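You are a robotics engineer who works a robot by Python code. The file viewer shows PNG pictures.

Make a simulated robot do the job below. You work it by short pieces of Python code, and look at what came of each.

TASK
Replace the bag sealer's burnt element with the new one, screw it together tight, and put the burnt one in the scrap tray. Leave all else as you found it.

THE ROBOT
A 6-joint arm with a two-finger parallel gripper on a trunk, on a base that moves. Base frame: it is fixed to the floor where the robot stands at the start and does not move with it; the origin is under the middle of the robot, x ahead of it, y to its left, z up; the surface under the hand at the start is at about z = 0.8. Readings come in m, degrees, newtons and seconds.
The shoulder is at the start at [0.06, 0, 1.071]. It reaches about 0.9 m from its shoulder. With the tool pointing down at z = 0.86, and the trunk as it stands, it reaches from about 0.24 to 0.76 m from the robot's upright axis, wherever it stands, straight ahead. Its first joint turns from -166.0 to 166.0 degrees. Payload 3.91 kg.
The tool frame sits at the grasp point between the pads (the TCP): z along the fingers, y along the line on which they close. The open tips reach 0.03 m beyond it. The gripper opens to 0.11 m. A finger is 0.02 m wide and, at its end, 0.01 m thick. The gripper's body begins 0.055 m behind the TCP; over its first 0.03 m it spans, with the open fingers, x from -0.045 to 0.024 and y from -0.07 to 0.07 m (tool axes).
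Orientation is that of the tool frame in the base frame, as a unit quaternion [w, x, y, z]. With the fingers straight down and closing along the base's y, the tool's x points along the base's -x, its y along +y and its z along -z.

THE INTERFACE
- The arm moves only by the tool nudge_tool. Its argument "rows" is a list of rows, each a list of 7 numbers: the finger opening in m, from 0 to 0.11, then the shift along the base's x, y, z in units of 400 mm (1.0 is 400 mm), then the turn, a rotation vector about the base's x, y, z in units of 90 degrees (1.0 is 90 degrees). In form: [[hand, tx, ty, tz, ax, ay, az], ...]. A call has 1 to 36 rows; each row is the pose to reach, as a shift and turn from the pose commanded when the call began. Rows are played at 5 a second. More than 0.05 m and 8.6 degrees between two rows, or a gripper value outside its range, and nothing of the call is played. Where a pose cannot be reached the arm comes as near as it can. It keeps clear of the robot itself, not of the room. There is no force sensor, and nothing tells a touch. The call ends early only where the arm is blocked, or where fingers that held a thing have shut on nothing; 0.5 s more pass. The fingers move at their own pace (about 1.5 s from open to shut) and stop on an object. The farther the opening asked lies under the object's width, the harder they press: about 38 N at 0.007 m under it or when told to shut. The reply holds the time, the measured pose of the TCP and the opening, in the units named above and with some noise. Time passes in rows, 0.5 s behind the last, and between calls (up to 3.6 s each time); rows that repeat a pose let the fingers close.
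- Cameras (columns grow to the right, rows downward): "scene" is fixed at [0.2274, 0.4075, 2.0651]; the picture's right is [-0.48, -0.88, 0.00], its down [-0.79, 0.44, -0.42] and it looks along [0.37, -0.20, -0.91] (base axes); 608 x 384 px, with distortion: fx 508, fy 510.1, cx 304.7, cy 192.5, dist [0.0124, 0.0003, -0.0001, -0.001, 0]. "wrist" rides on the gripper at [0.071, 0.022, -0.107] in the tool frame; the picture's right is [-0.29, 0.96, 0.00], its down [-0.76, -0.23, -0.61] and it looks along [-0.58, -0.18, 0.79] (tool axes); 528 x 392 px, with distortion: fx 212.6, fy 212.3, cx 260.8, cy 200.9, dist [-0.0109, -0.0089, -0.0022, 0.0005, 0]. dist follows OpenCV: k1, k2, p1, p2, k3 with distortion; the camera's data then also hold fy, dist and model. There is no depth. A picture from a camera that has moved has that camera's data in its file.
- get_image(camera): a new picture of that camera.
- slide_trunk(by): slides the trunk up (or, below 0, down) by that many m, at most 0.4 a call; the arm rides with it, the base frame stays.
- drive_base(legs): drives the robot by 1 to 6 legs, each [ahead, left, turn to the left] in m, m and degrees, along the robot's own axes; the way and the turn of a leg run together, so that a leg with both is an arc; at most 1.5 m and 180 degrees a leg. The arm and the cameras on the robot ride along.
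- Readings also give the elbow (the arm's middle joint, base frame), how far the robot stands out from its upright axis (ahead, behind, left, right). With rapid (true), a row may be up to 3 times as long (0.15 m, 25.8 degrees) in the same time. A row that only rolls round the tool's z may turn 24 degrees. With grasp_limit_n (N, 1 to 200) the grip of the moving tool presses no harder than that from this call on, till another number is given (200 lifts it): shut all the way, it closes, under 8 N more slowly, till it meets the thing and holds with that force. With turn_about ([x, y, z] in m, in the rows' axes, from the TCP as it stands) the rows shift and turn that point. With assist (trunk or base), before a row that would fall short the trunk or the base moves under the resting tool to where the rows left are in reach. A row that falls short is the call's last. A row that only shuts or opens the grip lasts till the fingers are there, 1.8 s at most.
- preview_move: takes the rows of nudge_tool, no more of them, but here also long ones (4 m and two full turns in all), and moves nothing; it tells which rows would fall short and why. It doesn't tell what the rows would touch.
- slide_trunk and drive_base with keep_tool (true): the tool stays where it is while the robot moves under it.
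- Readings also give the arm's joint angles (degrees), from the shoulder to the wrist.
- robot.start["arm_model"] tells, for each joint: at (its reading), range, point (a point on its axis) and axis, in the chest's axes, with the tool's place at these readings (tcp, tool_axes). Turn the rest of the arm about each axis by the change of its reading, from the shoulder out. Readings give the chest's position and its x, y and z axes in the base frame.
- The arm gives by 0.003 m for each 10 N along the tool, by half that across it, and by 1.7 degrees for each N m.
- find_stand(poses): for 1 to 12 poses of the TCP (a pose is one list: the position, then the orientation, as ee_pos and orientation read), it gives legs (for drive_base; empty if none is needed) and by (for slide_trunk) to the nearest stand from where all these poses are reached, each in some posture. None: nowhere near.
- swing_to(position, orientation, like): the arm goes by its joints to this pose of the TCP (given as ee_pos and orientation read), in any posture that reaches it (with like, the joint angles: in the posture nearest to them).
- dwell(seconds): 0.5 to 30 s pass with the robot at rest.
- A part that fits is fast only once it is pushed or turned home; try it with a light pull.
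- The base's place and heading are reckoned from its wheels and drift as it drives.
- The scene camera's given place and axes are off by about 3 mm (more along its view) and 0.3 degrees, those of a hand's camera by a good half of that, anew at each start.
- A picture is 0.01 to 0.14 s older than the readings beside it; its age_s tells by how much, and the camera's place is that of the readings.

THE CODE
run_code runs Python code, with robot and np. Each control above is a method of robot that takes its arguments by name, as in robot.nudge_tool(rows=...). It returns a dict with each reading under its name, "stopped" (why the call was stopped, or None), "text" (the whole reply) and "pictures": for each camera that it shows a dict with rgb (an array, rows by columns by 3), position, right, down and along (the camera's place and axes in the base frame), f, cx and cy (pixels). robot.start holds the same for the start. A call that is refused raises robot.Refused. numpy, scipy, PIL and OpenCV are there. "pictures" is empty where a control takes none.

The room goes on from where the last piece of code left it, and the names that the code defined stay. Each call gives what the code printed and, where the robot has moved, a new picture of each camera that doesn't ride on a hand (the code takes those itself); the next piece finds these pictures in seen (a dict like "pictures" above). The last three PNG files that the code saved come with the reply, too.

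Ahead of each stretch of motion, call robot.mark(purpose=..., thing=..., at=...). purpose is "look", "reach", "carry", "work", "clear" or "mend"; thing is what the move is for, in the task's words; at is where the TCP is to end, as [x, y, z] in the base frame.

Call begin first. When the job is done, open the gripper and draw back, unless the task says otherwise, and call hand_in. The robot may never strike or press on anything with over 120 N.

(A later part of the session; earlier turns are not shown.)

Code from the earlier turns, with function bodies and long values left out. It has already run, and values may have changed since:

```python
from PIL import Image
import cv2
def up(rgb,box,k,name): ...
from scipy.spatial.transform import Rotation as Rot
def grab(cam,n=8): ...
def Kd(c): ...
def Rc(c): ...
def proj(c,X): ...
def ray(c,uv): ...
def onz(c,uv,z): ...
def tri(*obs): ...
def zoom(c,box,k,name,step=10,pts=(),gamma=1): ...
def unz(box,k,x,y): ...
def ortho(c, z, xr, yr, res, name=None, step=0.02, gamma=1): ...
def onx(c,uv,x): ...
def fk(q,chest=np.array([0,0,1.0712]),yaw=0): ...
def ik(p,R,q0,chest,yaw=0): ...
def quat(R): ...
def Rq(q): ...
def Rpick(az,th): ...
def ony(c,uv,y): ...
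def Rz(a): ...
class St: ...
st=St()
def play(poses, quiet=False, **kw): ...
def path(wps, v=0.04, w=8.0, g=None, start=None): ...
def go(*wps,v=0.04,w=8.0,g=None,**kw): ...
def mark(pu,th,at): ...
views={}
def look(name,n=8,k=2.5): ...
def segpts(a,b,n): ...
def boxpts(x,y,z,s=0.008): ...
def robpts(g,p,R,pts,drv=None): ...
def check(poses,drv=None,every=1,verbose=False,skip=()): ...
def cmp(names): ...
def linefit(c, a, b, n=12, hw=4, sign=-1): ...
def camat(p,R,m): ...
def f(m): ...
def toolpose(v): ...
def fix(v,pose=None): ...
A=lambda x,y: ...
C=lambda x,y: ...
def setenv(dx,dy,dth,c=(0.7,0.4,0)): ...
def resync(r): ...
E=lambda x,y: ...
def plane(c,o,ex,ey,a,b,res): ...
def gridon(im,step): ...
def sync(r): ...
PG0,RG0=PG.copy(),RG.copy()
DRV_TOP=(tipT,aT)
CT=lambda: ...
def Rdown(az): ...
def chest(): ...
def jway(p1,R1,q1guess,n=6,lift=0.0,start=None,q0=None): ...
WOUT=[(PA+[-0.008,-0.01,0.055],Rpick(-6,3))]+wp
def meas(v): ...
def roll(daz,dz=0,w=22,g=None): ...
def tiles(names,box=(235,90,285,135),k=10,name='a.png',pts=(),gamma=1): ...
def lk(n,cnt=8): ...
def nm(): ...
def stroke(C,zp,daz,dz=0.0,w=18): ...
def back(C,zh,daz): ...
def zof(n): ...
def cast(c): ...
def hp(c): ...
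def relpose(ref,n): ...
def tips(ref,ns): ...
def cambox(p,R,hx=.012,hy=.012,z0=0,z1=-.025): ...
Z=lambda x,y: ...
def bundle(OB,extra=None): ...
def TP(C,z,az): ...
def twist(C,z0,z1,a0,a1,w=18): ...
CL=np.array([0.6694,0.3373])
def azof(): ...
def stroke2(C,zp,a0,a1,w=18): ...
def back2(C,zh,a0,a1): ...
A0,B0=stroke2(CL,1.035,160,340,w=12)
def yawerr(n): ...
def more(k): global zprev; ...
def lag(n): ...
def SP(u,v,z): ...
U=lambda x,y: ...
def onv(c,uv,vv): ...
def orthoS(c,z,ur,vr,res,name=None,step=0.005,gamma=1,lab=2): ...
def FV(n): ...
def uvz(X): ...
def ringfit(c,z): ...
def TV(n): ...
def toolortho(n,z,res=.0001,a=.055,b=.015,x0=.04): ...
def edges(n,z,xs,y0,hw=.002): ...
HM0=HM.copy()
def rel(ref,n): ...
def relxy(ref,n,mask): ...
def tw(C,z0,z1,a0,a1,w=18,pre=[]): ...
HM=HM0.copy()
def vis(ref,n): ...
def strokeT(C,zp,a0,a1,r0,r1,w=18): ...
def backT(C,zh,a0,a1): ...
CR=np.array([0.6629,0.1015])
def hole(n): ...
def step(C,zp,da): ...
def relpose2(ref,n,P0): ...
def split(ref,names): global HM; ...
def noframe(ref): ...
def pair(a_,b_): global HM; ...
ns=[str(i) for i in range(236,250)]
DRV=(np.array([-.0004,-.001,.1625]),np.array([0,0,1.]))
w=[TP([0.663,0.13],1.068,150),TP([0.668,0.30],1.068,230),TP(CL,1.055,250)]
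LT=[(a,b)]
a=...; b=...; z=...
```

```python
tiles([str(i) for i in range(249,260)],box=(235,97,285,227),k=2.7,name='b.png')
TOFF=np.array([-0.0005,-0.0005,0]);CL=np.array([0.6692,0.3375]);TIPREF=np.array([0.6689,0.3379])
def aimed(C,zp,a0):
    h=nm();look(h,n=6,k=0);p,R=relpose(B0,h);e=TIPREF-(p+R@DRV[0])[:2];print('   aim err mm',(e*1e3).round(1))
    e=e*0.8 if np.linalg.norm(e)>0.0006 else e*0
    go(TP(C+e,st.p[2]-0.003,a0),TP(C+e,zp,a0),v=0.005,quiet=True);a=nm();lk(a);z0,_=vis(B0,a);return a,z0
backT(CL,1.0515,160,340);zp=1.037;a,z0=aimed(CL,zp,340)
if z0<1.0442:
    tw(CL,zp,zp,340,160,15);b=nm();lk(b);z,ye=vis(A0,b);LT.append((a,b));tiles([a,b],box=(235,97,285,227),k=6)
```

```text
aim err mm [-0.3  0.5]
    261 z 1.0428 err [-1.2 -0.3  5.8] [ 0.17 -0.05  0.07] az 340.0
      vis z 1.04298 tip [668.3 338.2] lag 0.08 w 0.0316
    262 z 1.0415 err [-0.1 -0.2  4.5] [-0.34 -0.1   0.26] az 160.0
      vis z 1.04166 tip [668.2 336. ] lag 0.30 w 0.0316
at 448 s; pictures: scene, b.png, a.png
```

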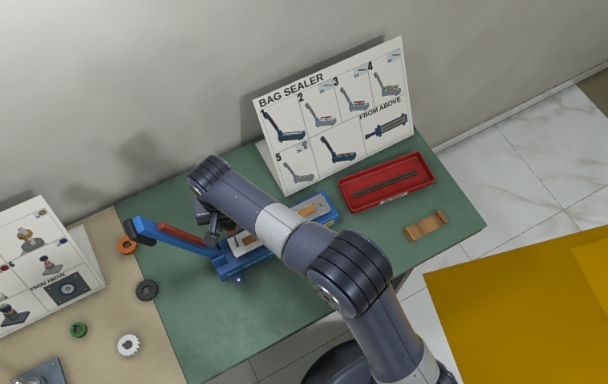

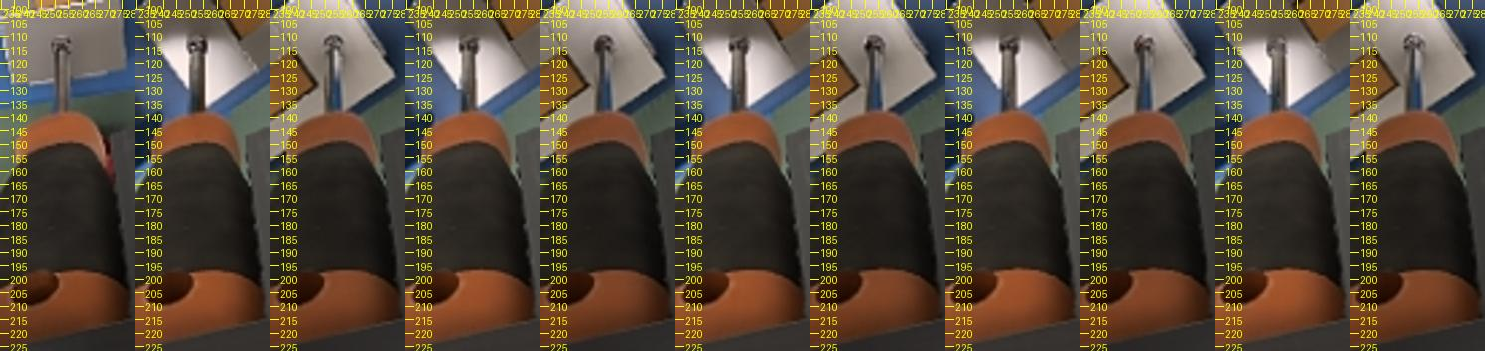

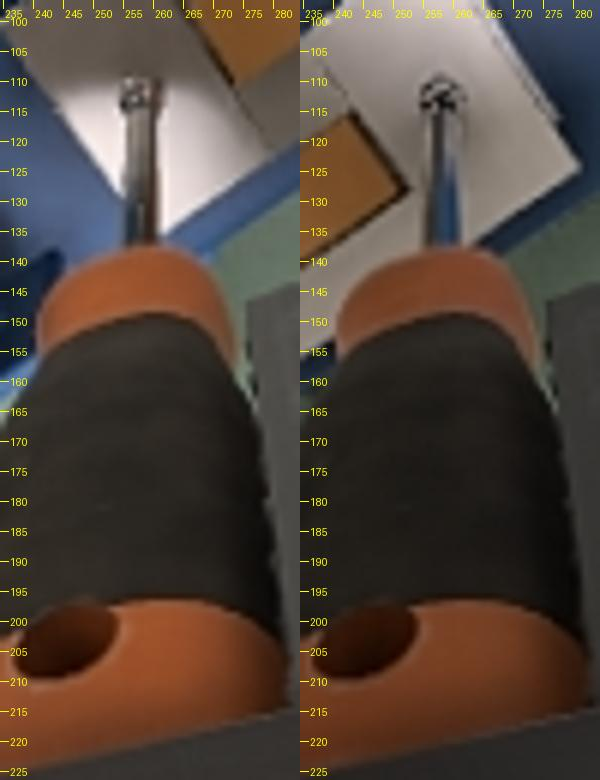

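```python
for i in range(3):
    zq=z;backT(CL,z+0.009,160,340);zp=z-0.006;a,z0=aimed(CL,zp,340)
    if z0>z+0.0016: print('high');break
    tw(CL,zp,zp,340,160,18 if i<2 else 14);b=nm();lk(b);z,ye=vis(A0,b);LT.append((a,b));print('sink %.2f'%((zq-z)*1e3))
    if abs(zq-z-.0004)>.00015 or abs(ye)>.7: break
tiles([n for l in LT[-2:] for n in l],box=(235,97,285,227),k=6)
```

```text
aim err mm [0.1 0.4]
    264 z 1.0414 err [-0.5  0.6  5.8] [0.18 0.07 0.03] az 340.0
      vis z 1.04180 tip [668.6 338.1] lag -0.04 w 0.0316
    265 z 1.0413 err [-0.4 -0.6  5.6] [-0.19 -0.02  0.34] az 160.0
      vis z 1.04123 tip [668.  336.1] lag 0.53 w 0.0316
sink 0.43
   aim err mm [-1.1  0.7]
    267 z 1.0419 err [0.1 0.6 6.7] [ 0.08 -0.14 -0.06] az 340.0
      vis z 1.04124 tip [668.5 338.2] lag -0.03 w 0.0316
    268 z 1.0409 err [-0.2 -0.8  5.6] [-0.19  0.05  0.19] az 160.0
      vis z 1.04076 tip [668.  336.1] lag 0.55 w 0.0316
sink 0.47
   aim err mm [-0.2  1.8]
    270 z 1.0411 err [-0.1  0.3  6.3] [-0.23  0.17  0.33] az 340.0
      vis z 1.04101 tip [668.7 338.2] lag 0.29 w 0.0316
    271 z 1.0401 err [-0.9 -0.2  5.3] [-0.22 -0.11  2.05] az 160.0
      vis z 1.03998 tip [667.8 336.3] lag 2.27 w 0.0288
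sink 0.79
at 470 s; pictures: scene, a.png
```

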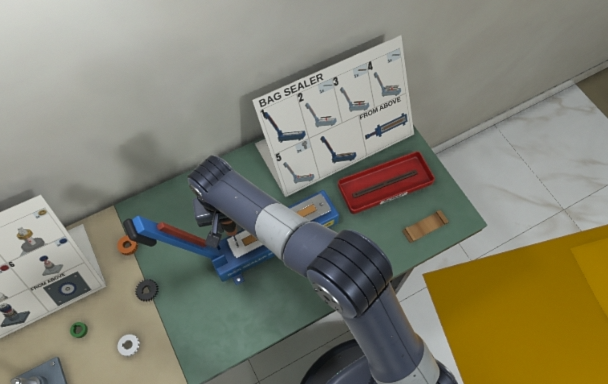

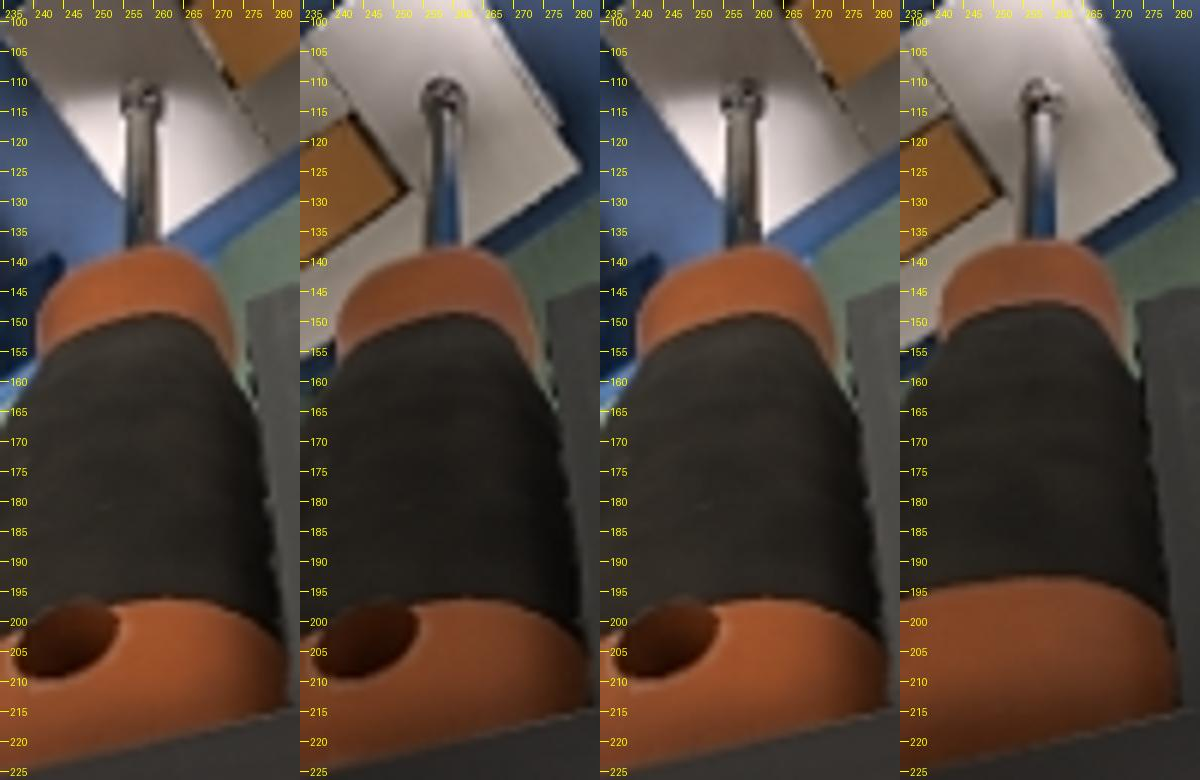

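```python
mark('carry','screwdriver',[*CR,1.05])
play([(0.0,*TP(CL,z_,162.5)) for z_ in(1.037,1.042,1.051,1.06)]);lk('129')
TOFF=np.array([-0.0002,-0.0003,0]);DRV=(np.array([-.0002,-.0003,.162]),np.array([0,0,1.]))
go(TP([0.668,0.30],1.066,175),TP([0.663,0.13],1.064,235),TP(CR,1.05,245));lk('130',12)
tiles(['271','129','130'],box=(215,97,300,237),k=5,name='b.png')
tiles(['125','130'],box=(245,97,275,127),k=20,gamma=1.5)
```

```text
t 471.0 cmd [0.6689 0.3381 1.06  ] err mm [-0.9 -0.5 -0.1] deg [ 0.1  -0.13  0.01] w 0.0288 q [-18.3, 37.0, 0.0, 67.7, 0.1, 75.2, 35.1] stop None
    129 z 1.0603 err [-0.9 -0.3  0.3] [ 0.09 -0.06 -0.01] az 162.5
t 474.1 cmd [0.6625 0.1014 1.05  ] err mm [ 0.4  0.7 -0.4] deg [-0.18  0.29  0.09] w 0.0288 q [8.7, 34.4, 0.0, 74.0, -0.2, 71.8, -74.3] stop None
    130 z 1.0488 err [ 0.3  0.5 -1.2] [-0.2   0.26  0.03] az 245.0
at 474 s; pictures: scene, b.png, a.png
```

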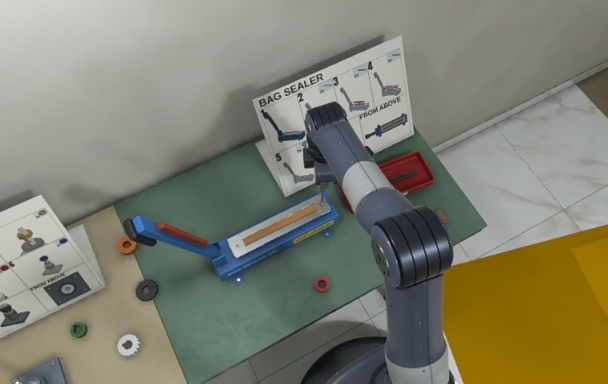

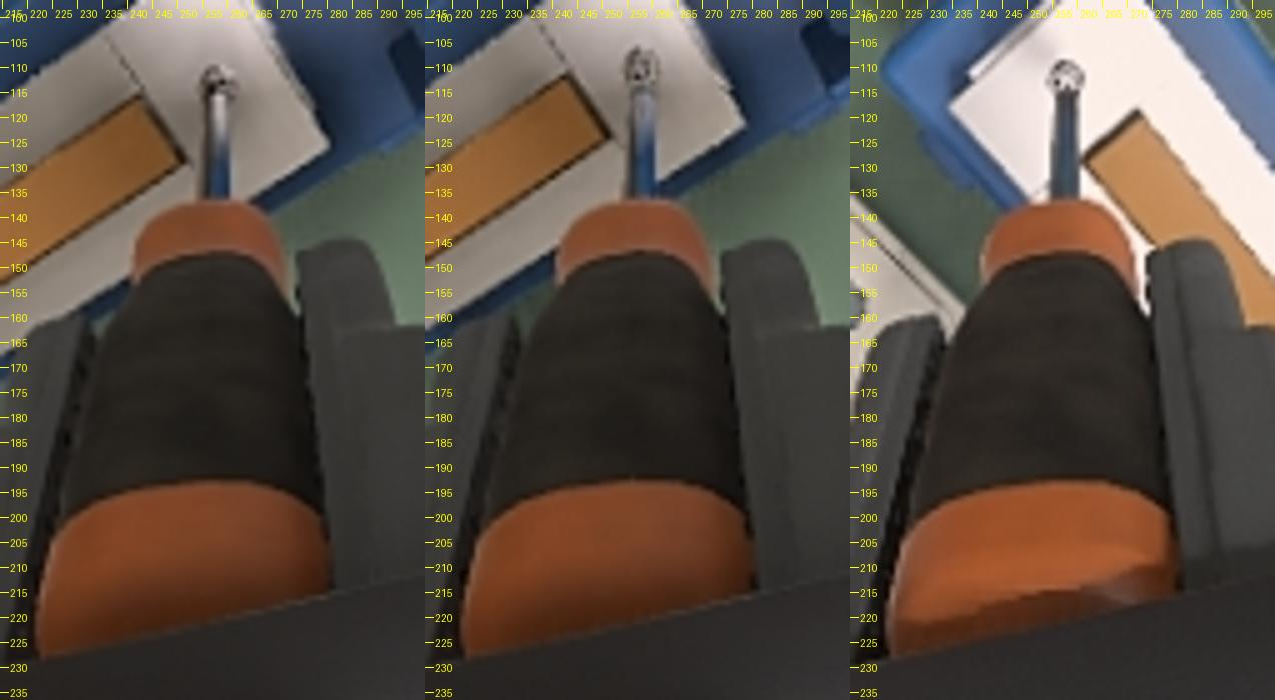

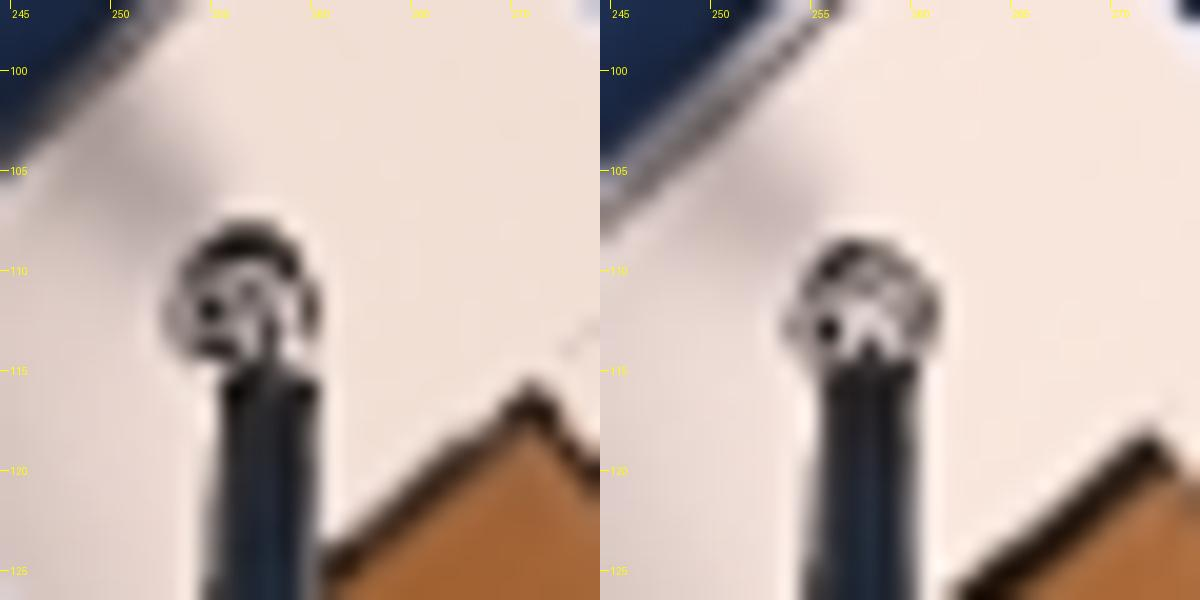

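```python
mark('work','right screw',[*CR,1.034])
C2=CR+[0.0006,0.0007];zp=1.0335
go(TP(C2,1.046,235),TP(C2,zp,215),v=0.005,quiet=True);a=nm();lk(a);s=[a]
assert zof(a)<1.0425
while azof()>100:
    s.append(step(CR,zp,10))
    if lag(s[-1])>1.5 or abs(st.last['gripper_width']-.0288)>.0005: break
tiles(s[-5:],box=(235,97,285,227),k=6)
```

```text
272 z 1.0404 err [-1.  -0.5  6.9] [-0.3   0.04 -0.07] az 215.0
273 az 205 z 1.0397 lag 0.24 w 0.0288 hole (np.float64(255.0), np.float64(220.5))
274 az 195 z 1.0390 lag 0.62 w 0.0288 hole (np.float64(273.5), np.float64(215.0))
275 az 185 z 1.0396 lag 2.30 w 0.0292 hole (0, 0)
at 478 s; pictures: scene, a.png
```

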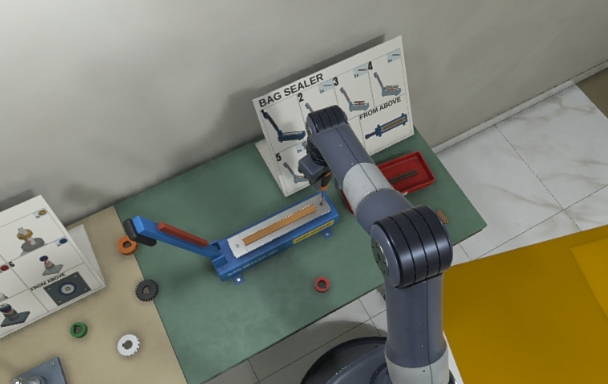

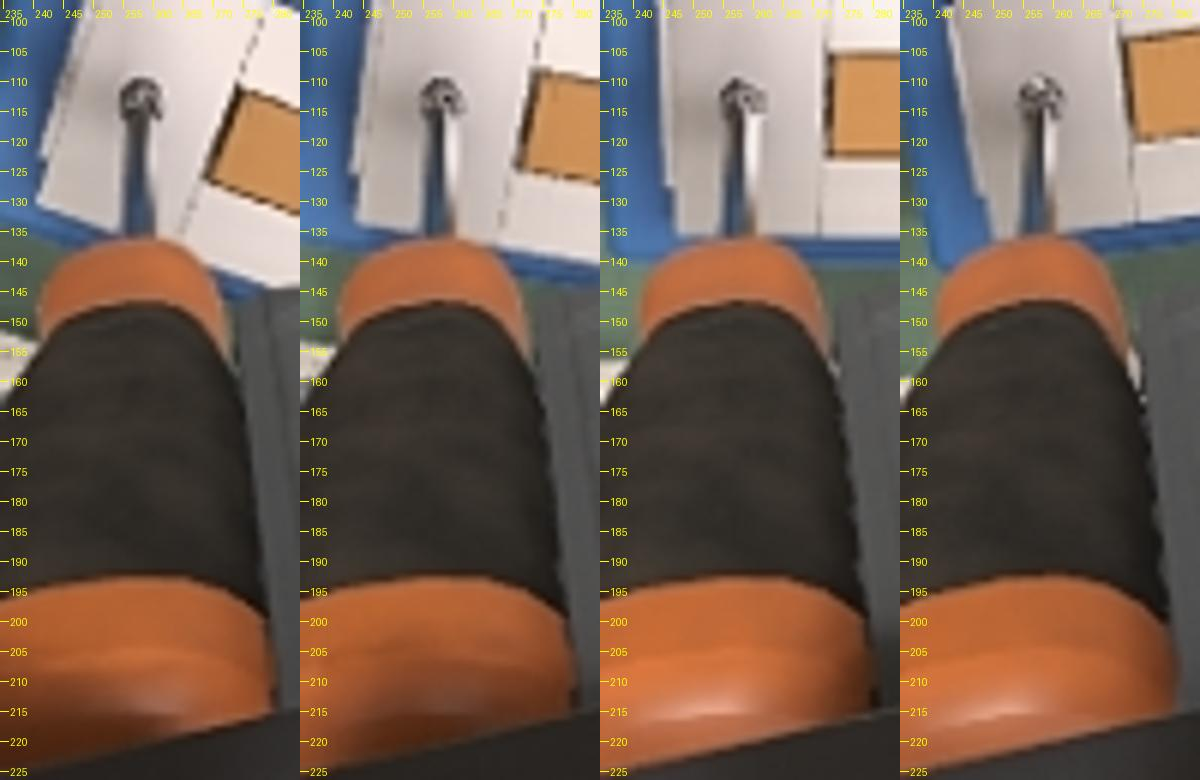

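```python
PA4=np.array([0.483,0.478,0.8192]);RA4=Rpick(0,3.6)
mark('carry','screwdriver',PA4)
play([(0.0,*TP(CR,z_,187.5)) for z_ in(1.036,1.041,1.05,1.062)]);lk('131')
wa=[([0.645,0.13,1.08],Rdown(200)),([0.60,0.19,1.07],WOUT[4][1]),([0.55,0.26,1.035],WOUT[3][1]),([0.51,0.34,0.98],WOUT[2][1]),([0.47,0.42,0.925],WOUT[1][1]),([0.472,0.47,0.875],Rpick(-6,3))]
wb=[(PA4+[-0.003,0,0.03],RA4),(PA4+[0,0,0.012],RA4)]
ps=path(wa+wb);check(ps[:-3],DRV)
zoom(views['131'],(0,0,528,260),2.5,'b.png',20)
```

```text
t 479.5 cmd [0.6627 0.1018 1.062 ] err mm [-0.7  1.1 -1. ] deg [-0.22 -0.13  0.07] w 0.0289 q [8.7, 33.4, 0.0, 73.2, -0.2, 73.2, -16.7] stop None
    131 z 1.0612 err [-0.8  0.5 -0.8] [-0.23 -0.07 -0.01] az 187.5
24 rows; ikerr 0.0000 qmin [-74.  30.   0.  74. -93.  74. -39.] qmax [  8.  68.   0. 106.  -0.  91.  -5.] dq [5. 3. 0. 4. 7. 3. 4.]
   [(('shaft', 'lever'), 0.023, 23), (('shaft', 'body'), 0.027, 23), (('shaft', 'frame'), 0.029, 0), (('wrist', 'table'), 0.045, 23), (('body', 'table'), 0.045, 23), (('fore', 'table'), 0.053, 23)]
at 480 s; pictures: scene, b.png
```

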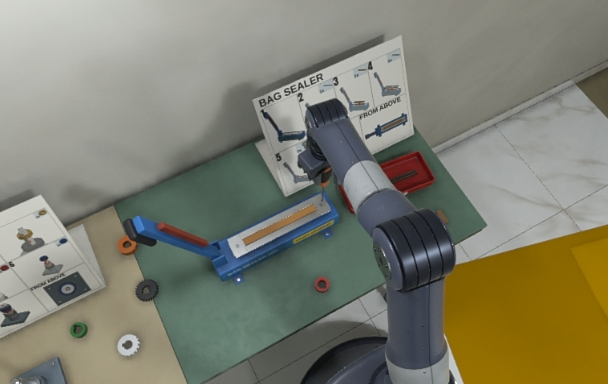

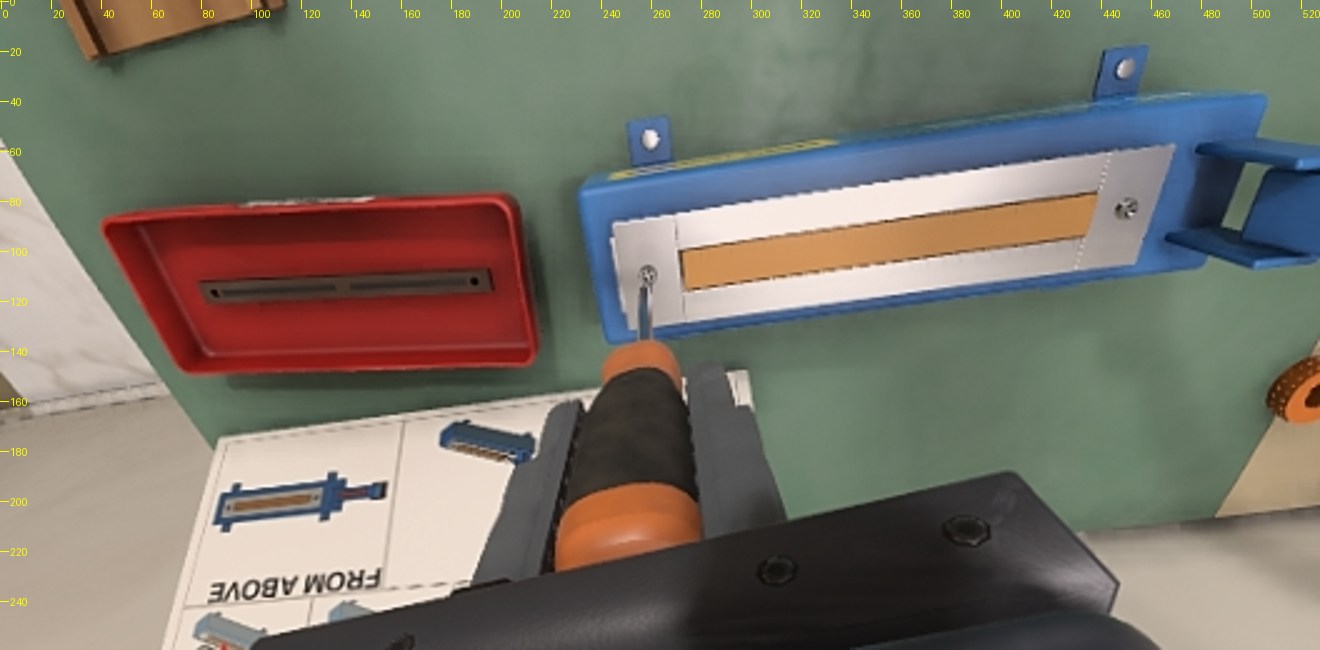

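```python
mark('carry','screwdriver',PA4)
play(ps+path([(PA4,RA4)],v=0.006,start=wb[-1]))
c=lk('140'); zoom(c,(0,0,528,392),2.5,'w_140.png',20)
```

```text
t 486.2 cmd [0.483  0.478  0.8192] err mm [-1.2 -0.2 -1.4] deg [0.08 0.29 0.08] w 0.0289 q [-72.2, 79.3, 0.0, 102.4, -108.5, 86.7, 1.8] stop None
    140 z 0.8196 err [-0.9  1.   0.4] [0.08 0.26 0.  ] az 0.0
at 486 s; pictures: scene, w_140.png
```

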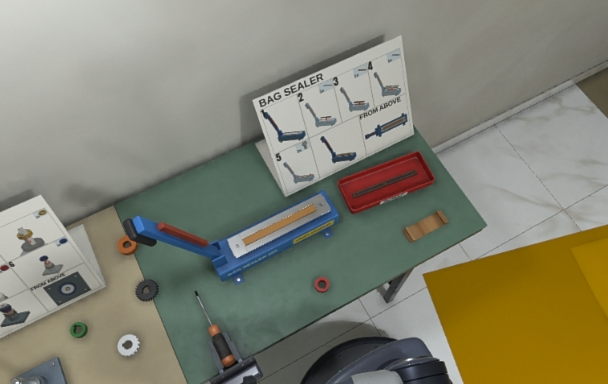

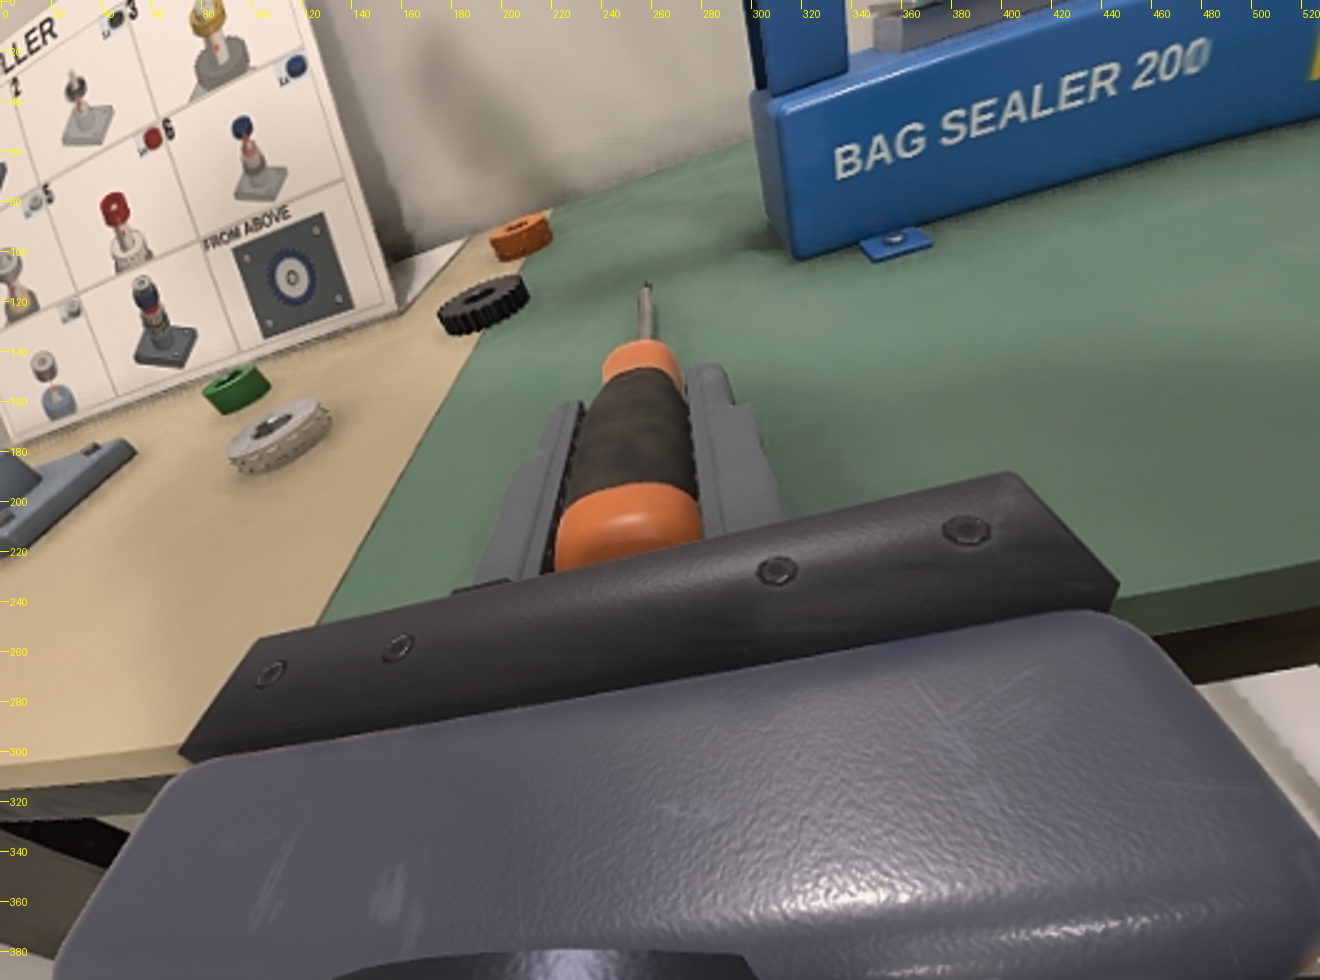

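```python
mark('clear','screwdriver',PA4)
play([(0.036,st.p,st.R),(0.046,st.p,st.R),(0.058,st.p,st.R)])
c=lk('141'); zoom(c,(0,0,528,392),2.5,'w_141.png',20)
```

```text
t 488.2 cmd [0.483  0.478  0.8192] err mm [-1.1  0.1  0.6] deg [-0.41 -0.11 -0.07] w 0.058 q [-72.1, 79.5, 0.0, 102.3, -108.5, 87.1, 1.5] stop None
    141 z 0.8202 err [-0.6  0.5  1. ] [-0.37 -0.15 -0.1 ] az 0.0
at 488 s; pictures: scene, w_141.png
```

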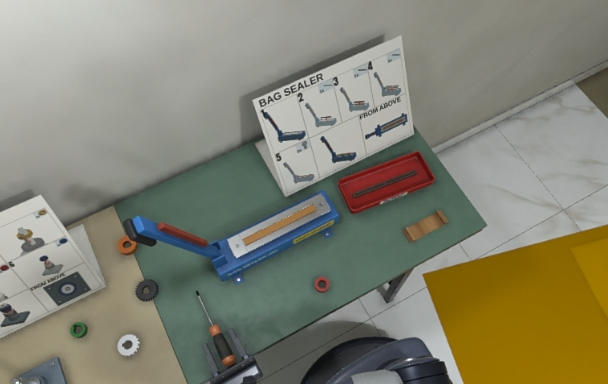

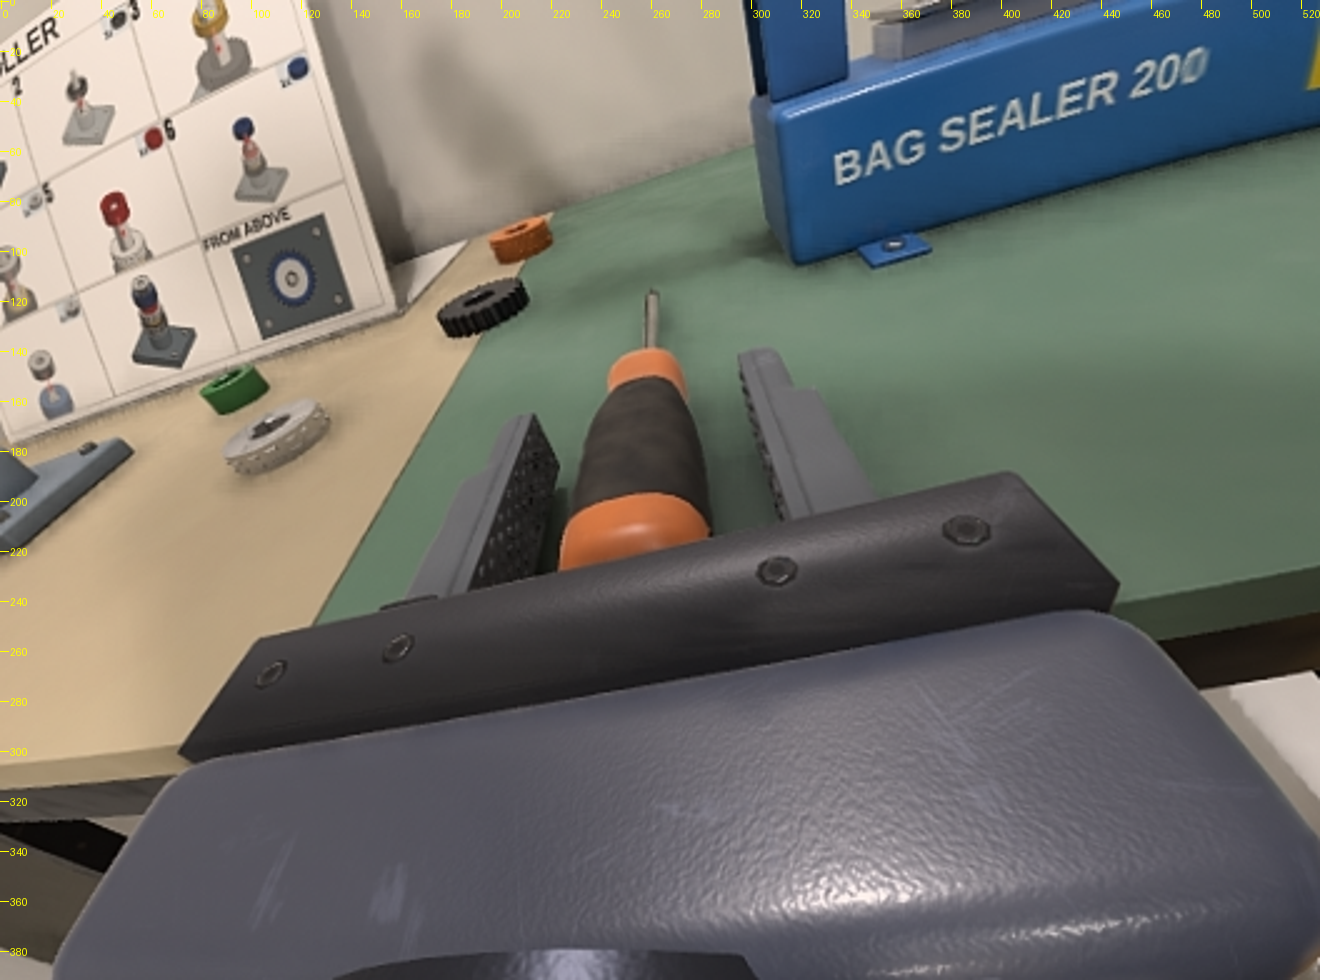

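```python
c=lk('142'); zoom(c,(180,90,350,250),7,'w_142.png',10)
F=FV('142')
print('tip',onz(F,(261,116),0.8085))
print('mid',onz(F,(256,195),0.817))
y=0.476
wp=[([0.479,y+0.001,0.836],Rpick(-1,30)),([0.482,y,0.843],Rpick(-1,55)),([0.49,y,0.843],Rpick(-1,80)),([0.498,y,0.836],Rpick(-1,95))]
Q=check(path(wp,w=6))
```

```text
142 z 0.8202 err [-0.6  0.5  1. ] [-0.37 -0.15 -0.1 ] az 0.0
tip [0.6365 0.4752 0.8085]
mid [0.4787 0.4791 0.817 ]
18 rows; ikerr 0.0000 qmin [ -72.   47.    0.   91. -109.   22. -142.] qmax [-42.  78.   0. 111.   5.  85.   1.] dq [ 3.  4.  0.  3. 19.  7. 21.]
   [(('body', 'table'), -0.019, 0), (('wrist', 'table'), -0.019, 0), (('fore', 'table'), -0.007, 0), (('fing', 'table'), 0.005, 17), (('cam', 'lever'), 0.049, 17), (('cam', 'table'), 0.084, 0)]
at 488 s; pictures: w_142.png
```

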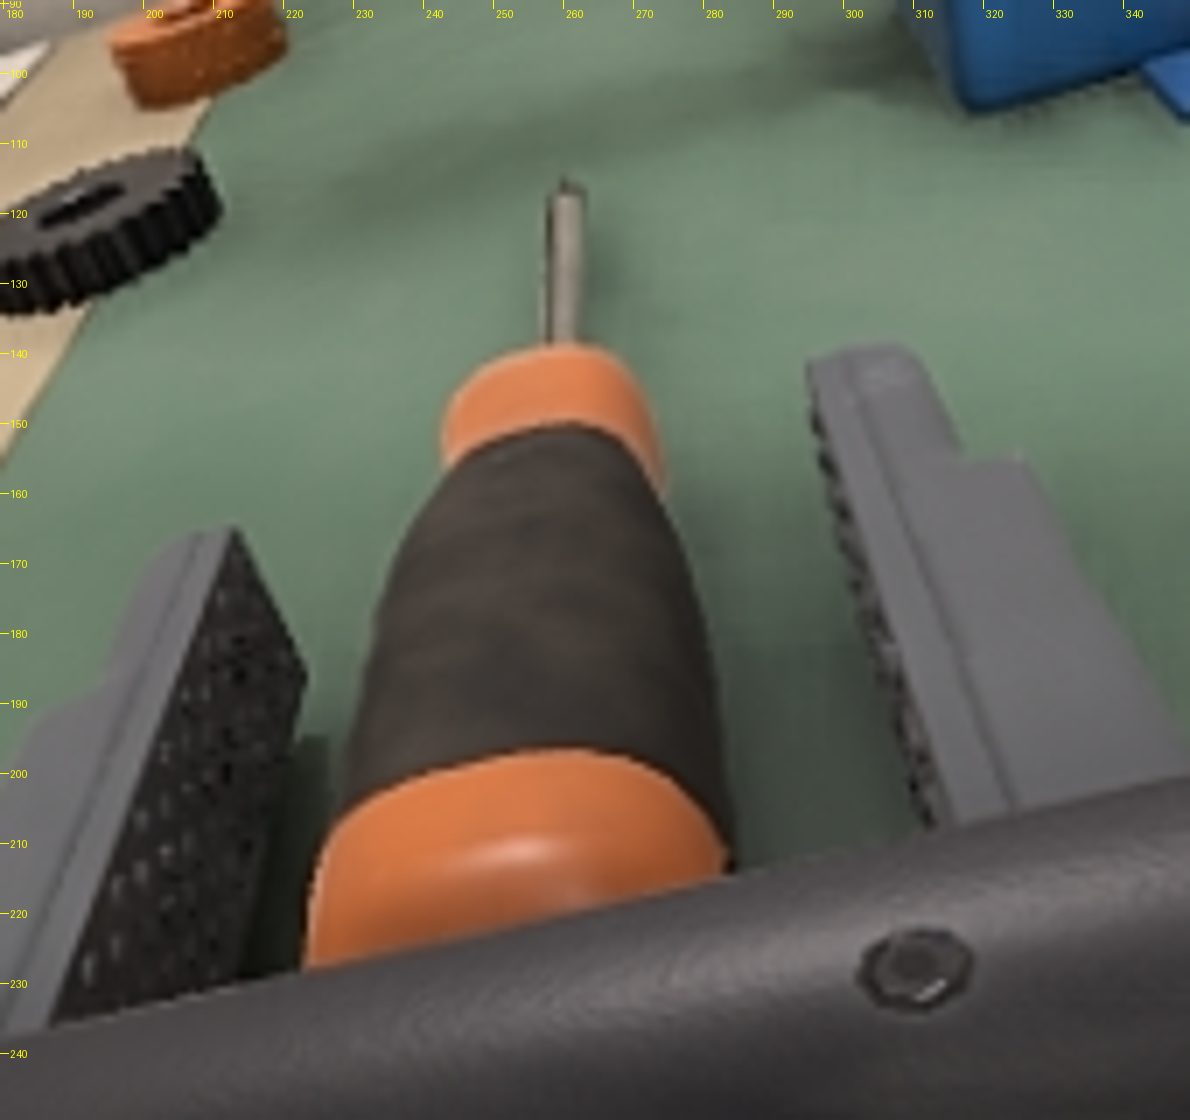

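```python
y=0.477
PG5=np.array([0.498,y,0.8358])
wp=[([0.479,y+0.0005,0.836],Rpick(-1,30)),([0.482,y,0.843],Rpick(-1,55)),([0.49,y,0.843],Rpick(-1,80)),(PG5,Rpick(-1,95))]
mark('reach','screwdriver',PG5)
play(path(wp,w=6))
c=lk('143'); zoom(c,(0,0,528,392),2.5,'w_143.png',20)
```

```text
t 492.1 cmd [0.498  0.477  0.8358] err mm [-0.9  0.3  1.1] deg [-0.04  0.27  0.08] w 0.058 q [-41.7, 51.0, 0.0, 91.0, 5.1, 42.0, -141.9] stop None
    143 z 0.836 err [-0.4  0.   0.2] [-0.07  0.19  0.04] az 359.0
at 492 s; pictures: scene, w_143.png
```

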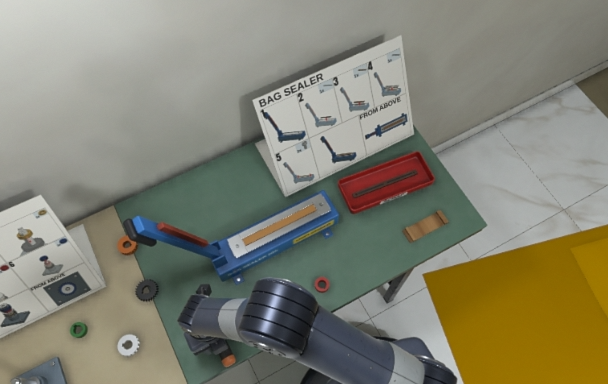

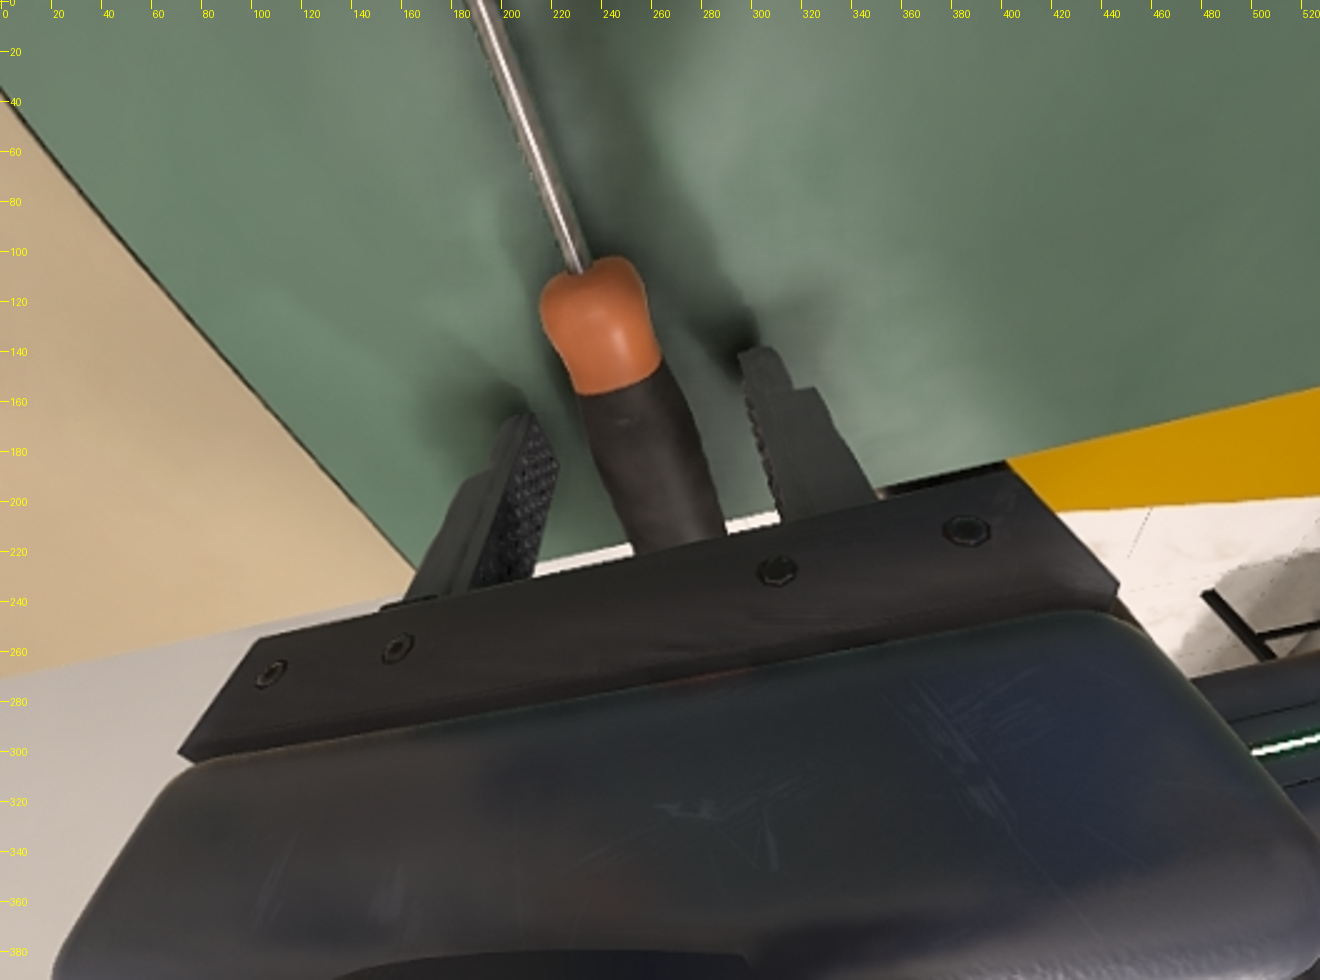

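```python
for n,c in views.items():
    if 'cR' in c and Rot.from_matrix(c['cR']@RG0.T).magnitude()<0.1 and np.linalg.norm(c['cp']-PG0)<0.06: print(n,c['cp'].round(4),c['read'].get('gripper_width'))
F=FV('143')
print(onz(F,(231,108),0.814),onz(F,(191,0),0.810),onz(F,(247,152),0.826),onz(F,(270,214),0.817))
print(PG0,RG0.round(3))
PF=np.array([0.801,0.386,0.8358]);RF=Rpick(-93.5,95)
wc=[([0.497,0.477,0.862],Rpick(-1,95)),([0.48,0.465,0.90],Rpick(-10,95)),([0.495,0.39,0.94],Rpick(-35,93)),([0.58,0.31,0.955],Rpick(-60,92)),([0.675,0.285,0.96],Rpick(-82,92)),([0.745,0.295,0.96],Rpick(-93,94)),([0.79,0.36,0.925],Rpick(-96,95)),([0.801,0.385,0.875],RF),(PF+[0,0,0.012],RF)]
Q=check(path(wc,g=0.03)+[(0.058,PF,RF)],DRV_TOP)
```

```text
11 [0.803  0.393  0.8355] 0.0576
12 [0.803  0.393  0.8355] 0.0323
13 [0.803  0.391  0.8605] 0.0323
[0.5392 0.4773 0.814 ] [0.5864 0.4767 0.81  ] [0.5166 0.4757 0.826 ] [0.4525 0.4795 0.817 ]
[0.803  0.393  0.8355] [[-0.073 -0.997  0.006]
 [-0.994  0.073  0.087]
 [-0.087  0.    -0.996]]
20 rows; ikerr 0.0000 qmin [ -42.   31.    0.   35.    2.   44. -142.] qmax [-11.  76.   0. 103.   5.  72. -71.] dq [5. 6. 0. 9. 1. 4. 7.]
   [(('handle', 'table'), -0.002, 19), (('fing', 'table'), 0.005, 19), (('shaft', 'table'), 0.006, 19), (('shaft', 'lever'), 0.024, 3), (('shaft', 'body'), 0.03, 2), (('handle', 'lever'), 0.035, 10)]
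at 492 s; pictures: none, as the robot has not moved
```

```python
tiles(['11','12','13','143'],(160,0,360,240),3,'cmp.png')
for n in ('11','12'):
    zoom(views[n],(160,0,360,240),5,'w_%s.png'%n,10)
```

```text
at 492 s; pictures: w_11.png, w_12.png
```

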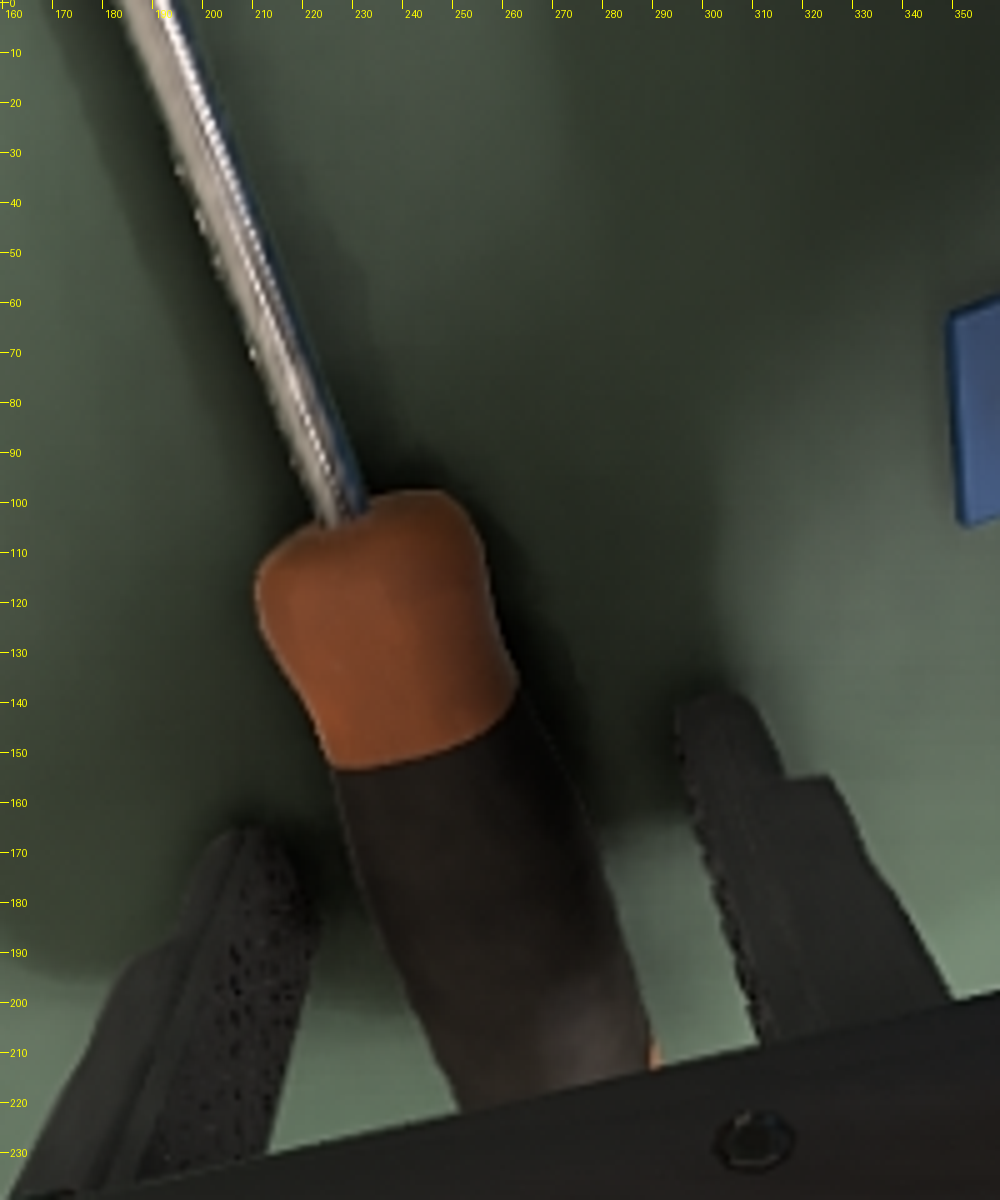

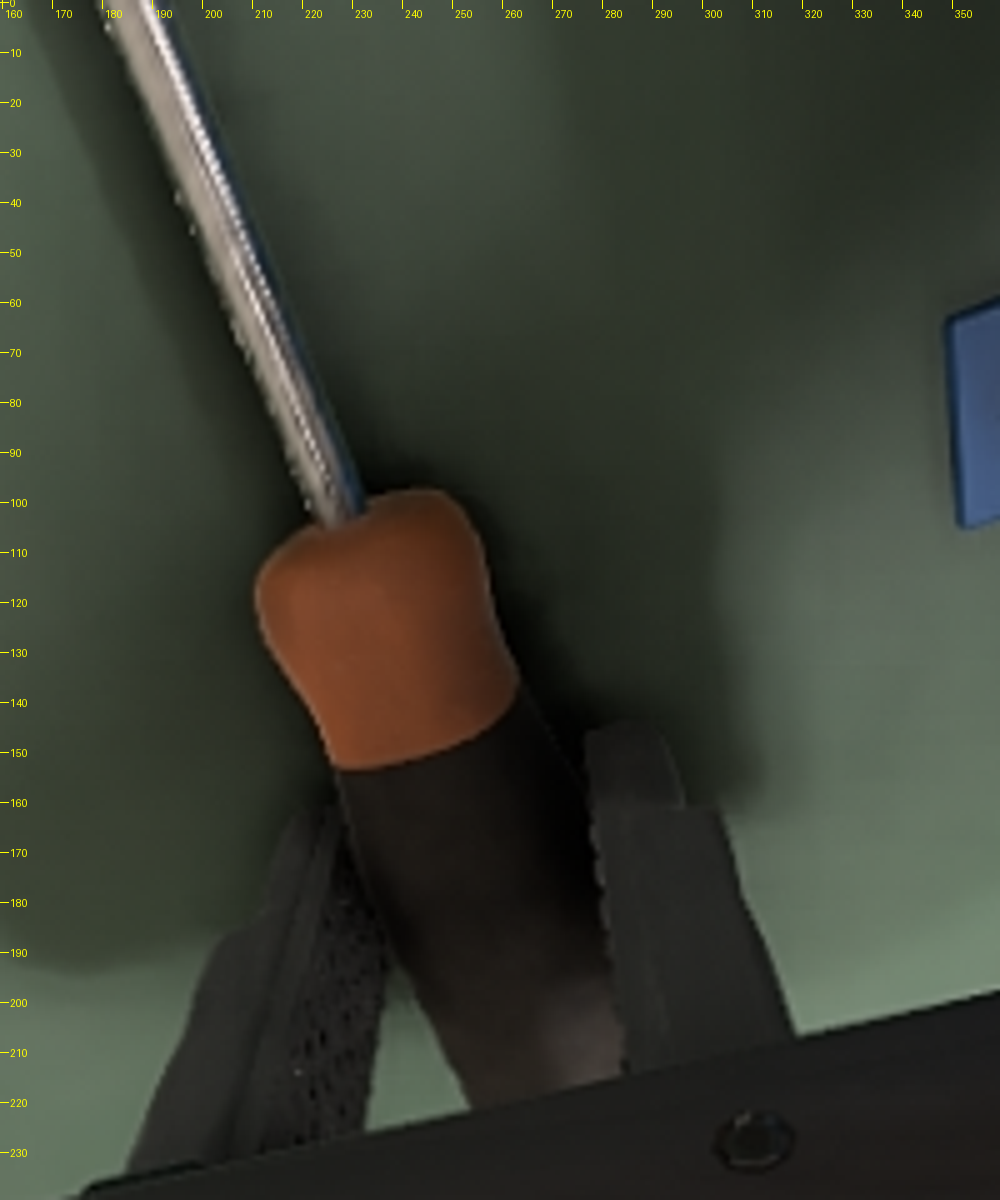

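```python
play([(0.0,st.p,st.R)]*2)
c=lk('144'); zoom(c,(160,0,360,240),5,'w_144.png',10)
```

```text
t 493.1 cmd [0.498  0.477  0.8358] err mm [-1.   0.2  0.9] deg [0.08 0.27 0.08] w 0.029 q [-41.7, 51.0, 0.0, 91.0, 5.3, 41.8, -142.1] stop None
    144 z 0.8359 err [-0.4  0.2  0.1] [0.08 0.15 0.06] az 359.0
at 493 s; pictures: scene, w_144.png
```

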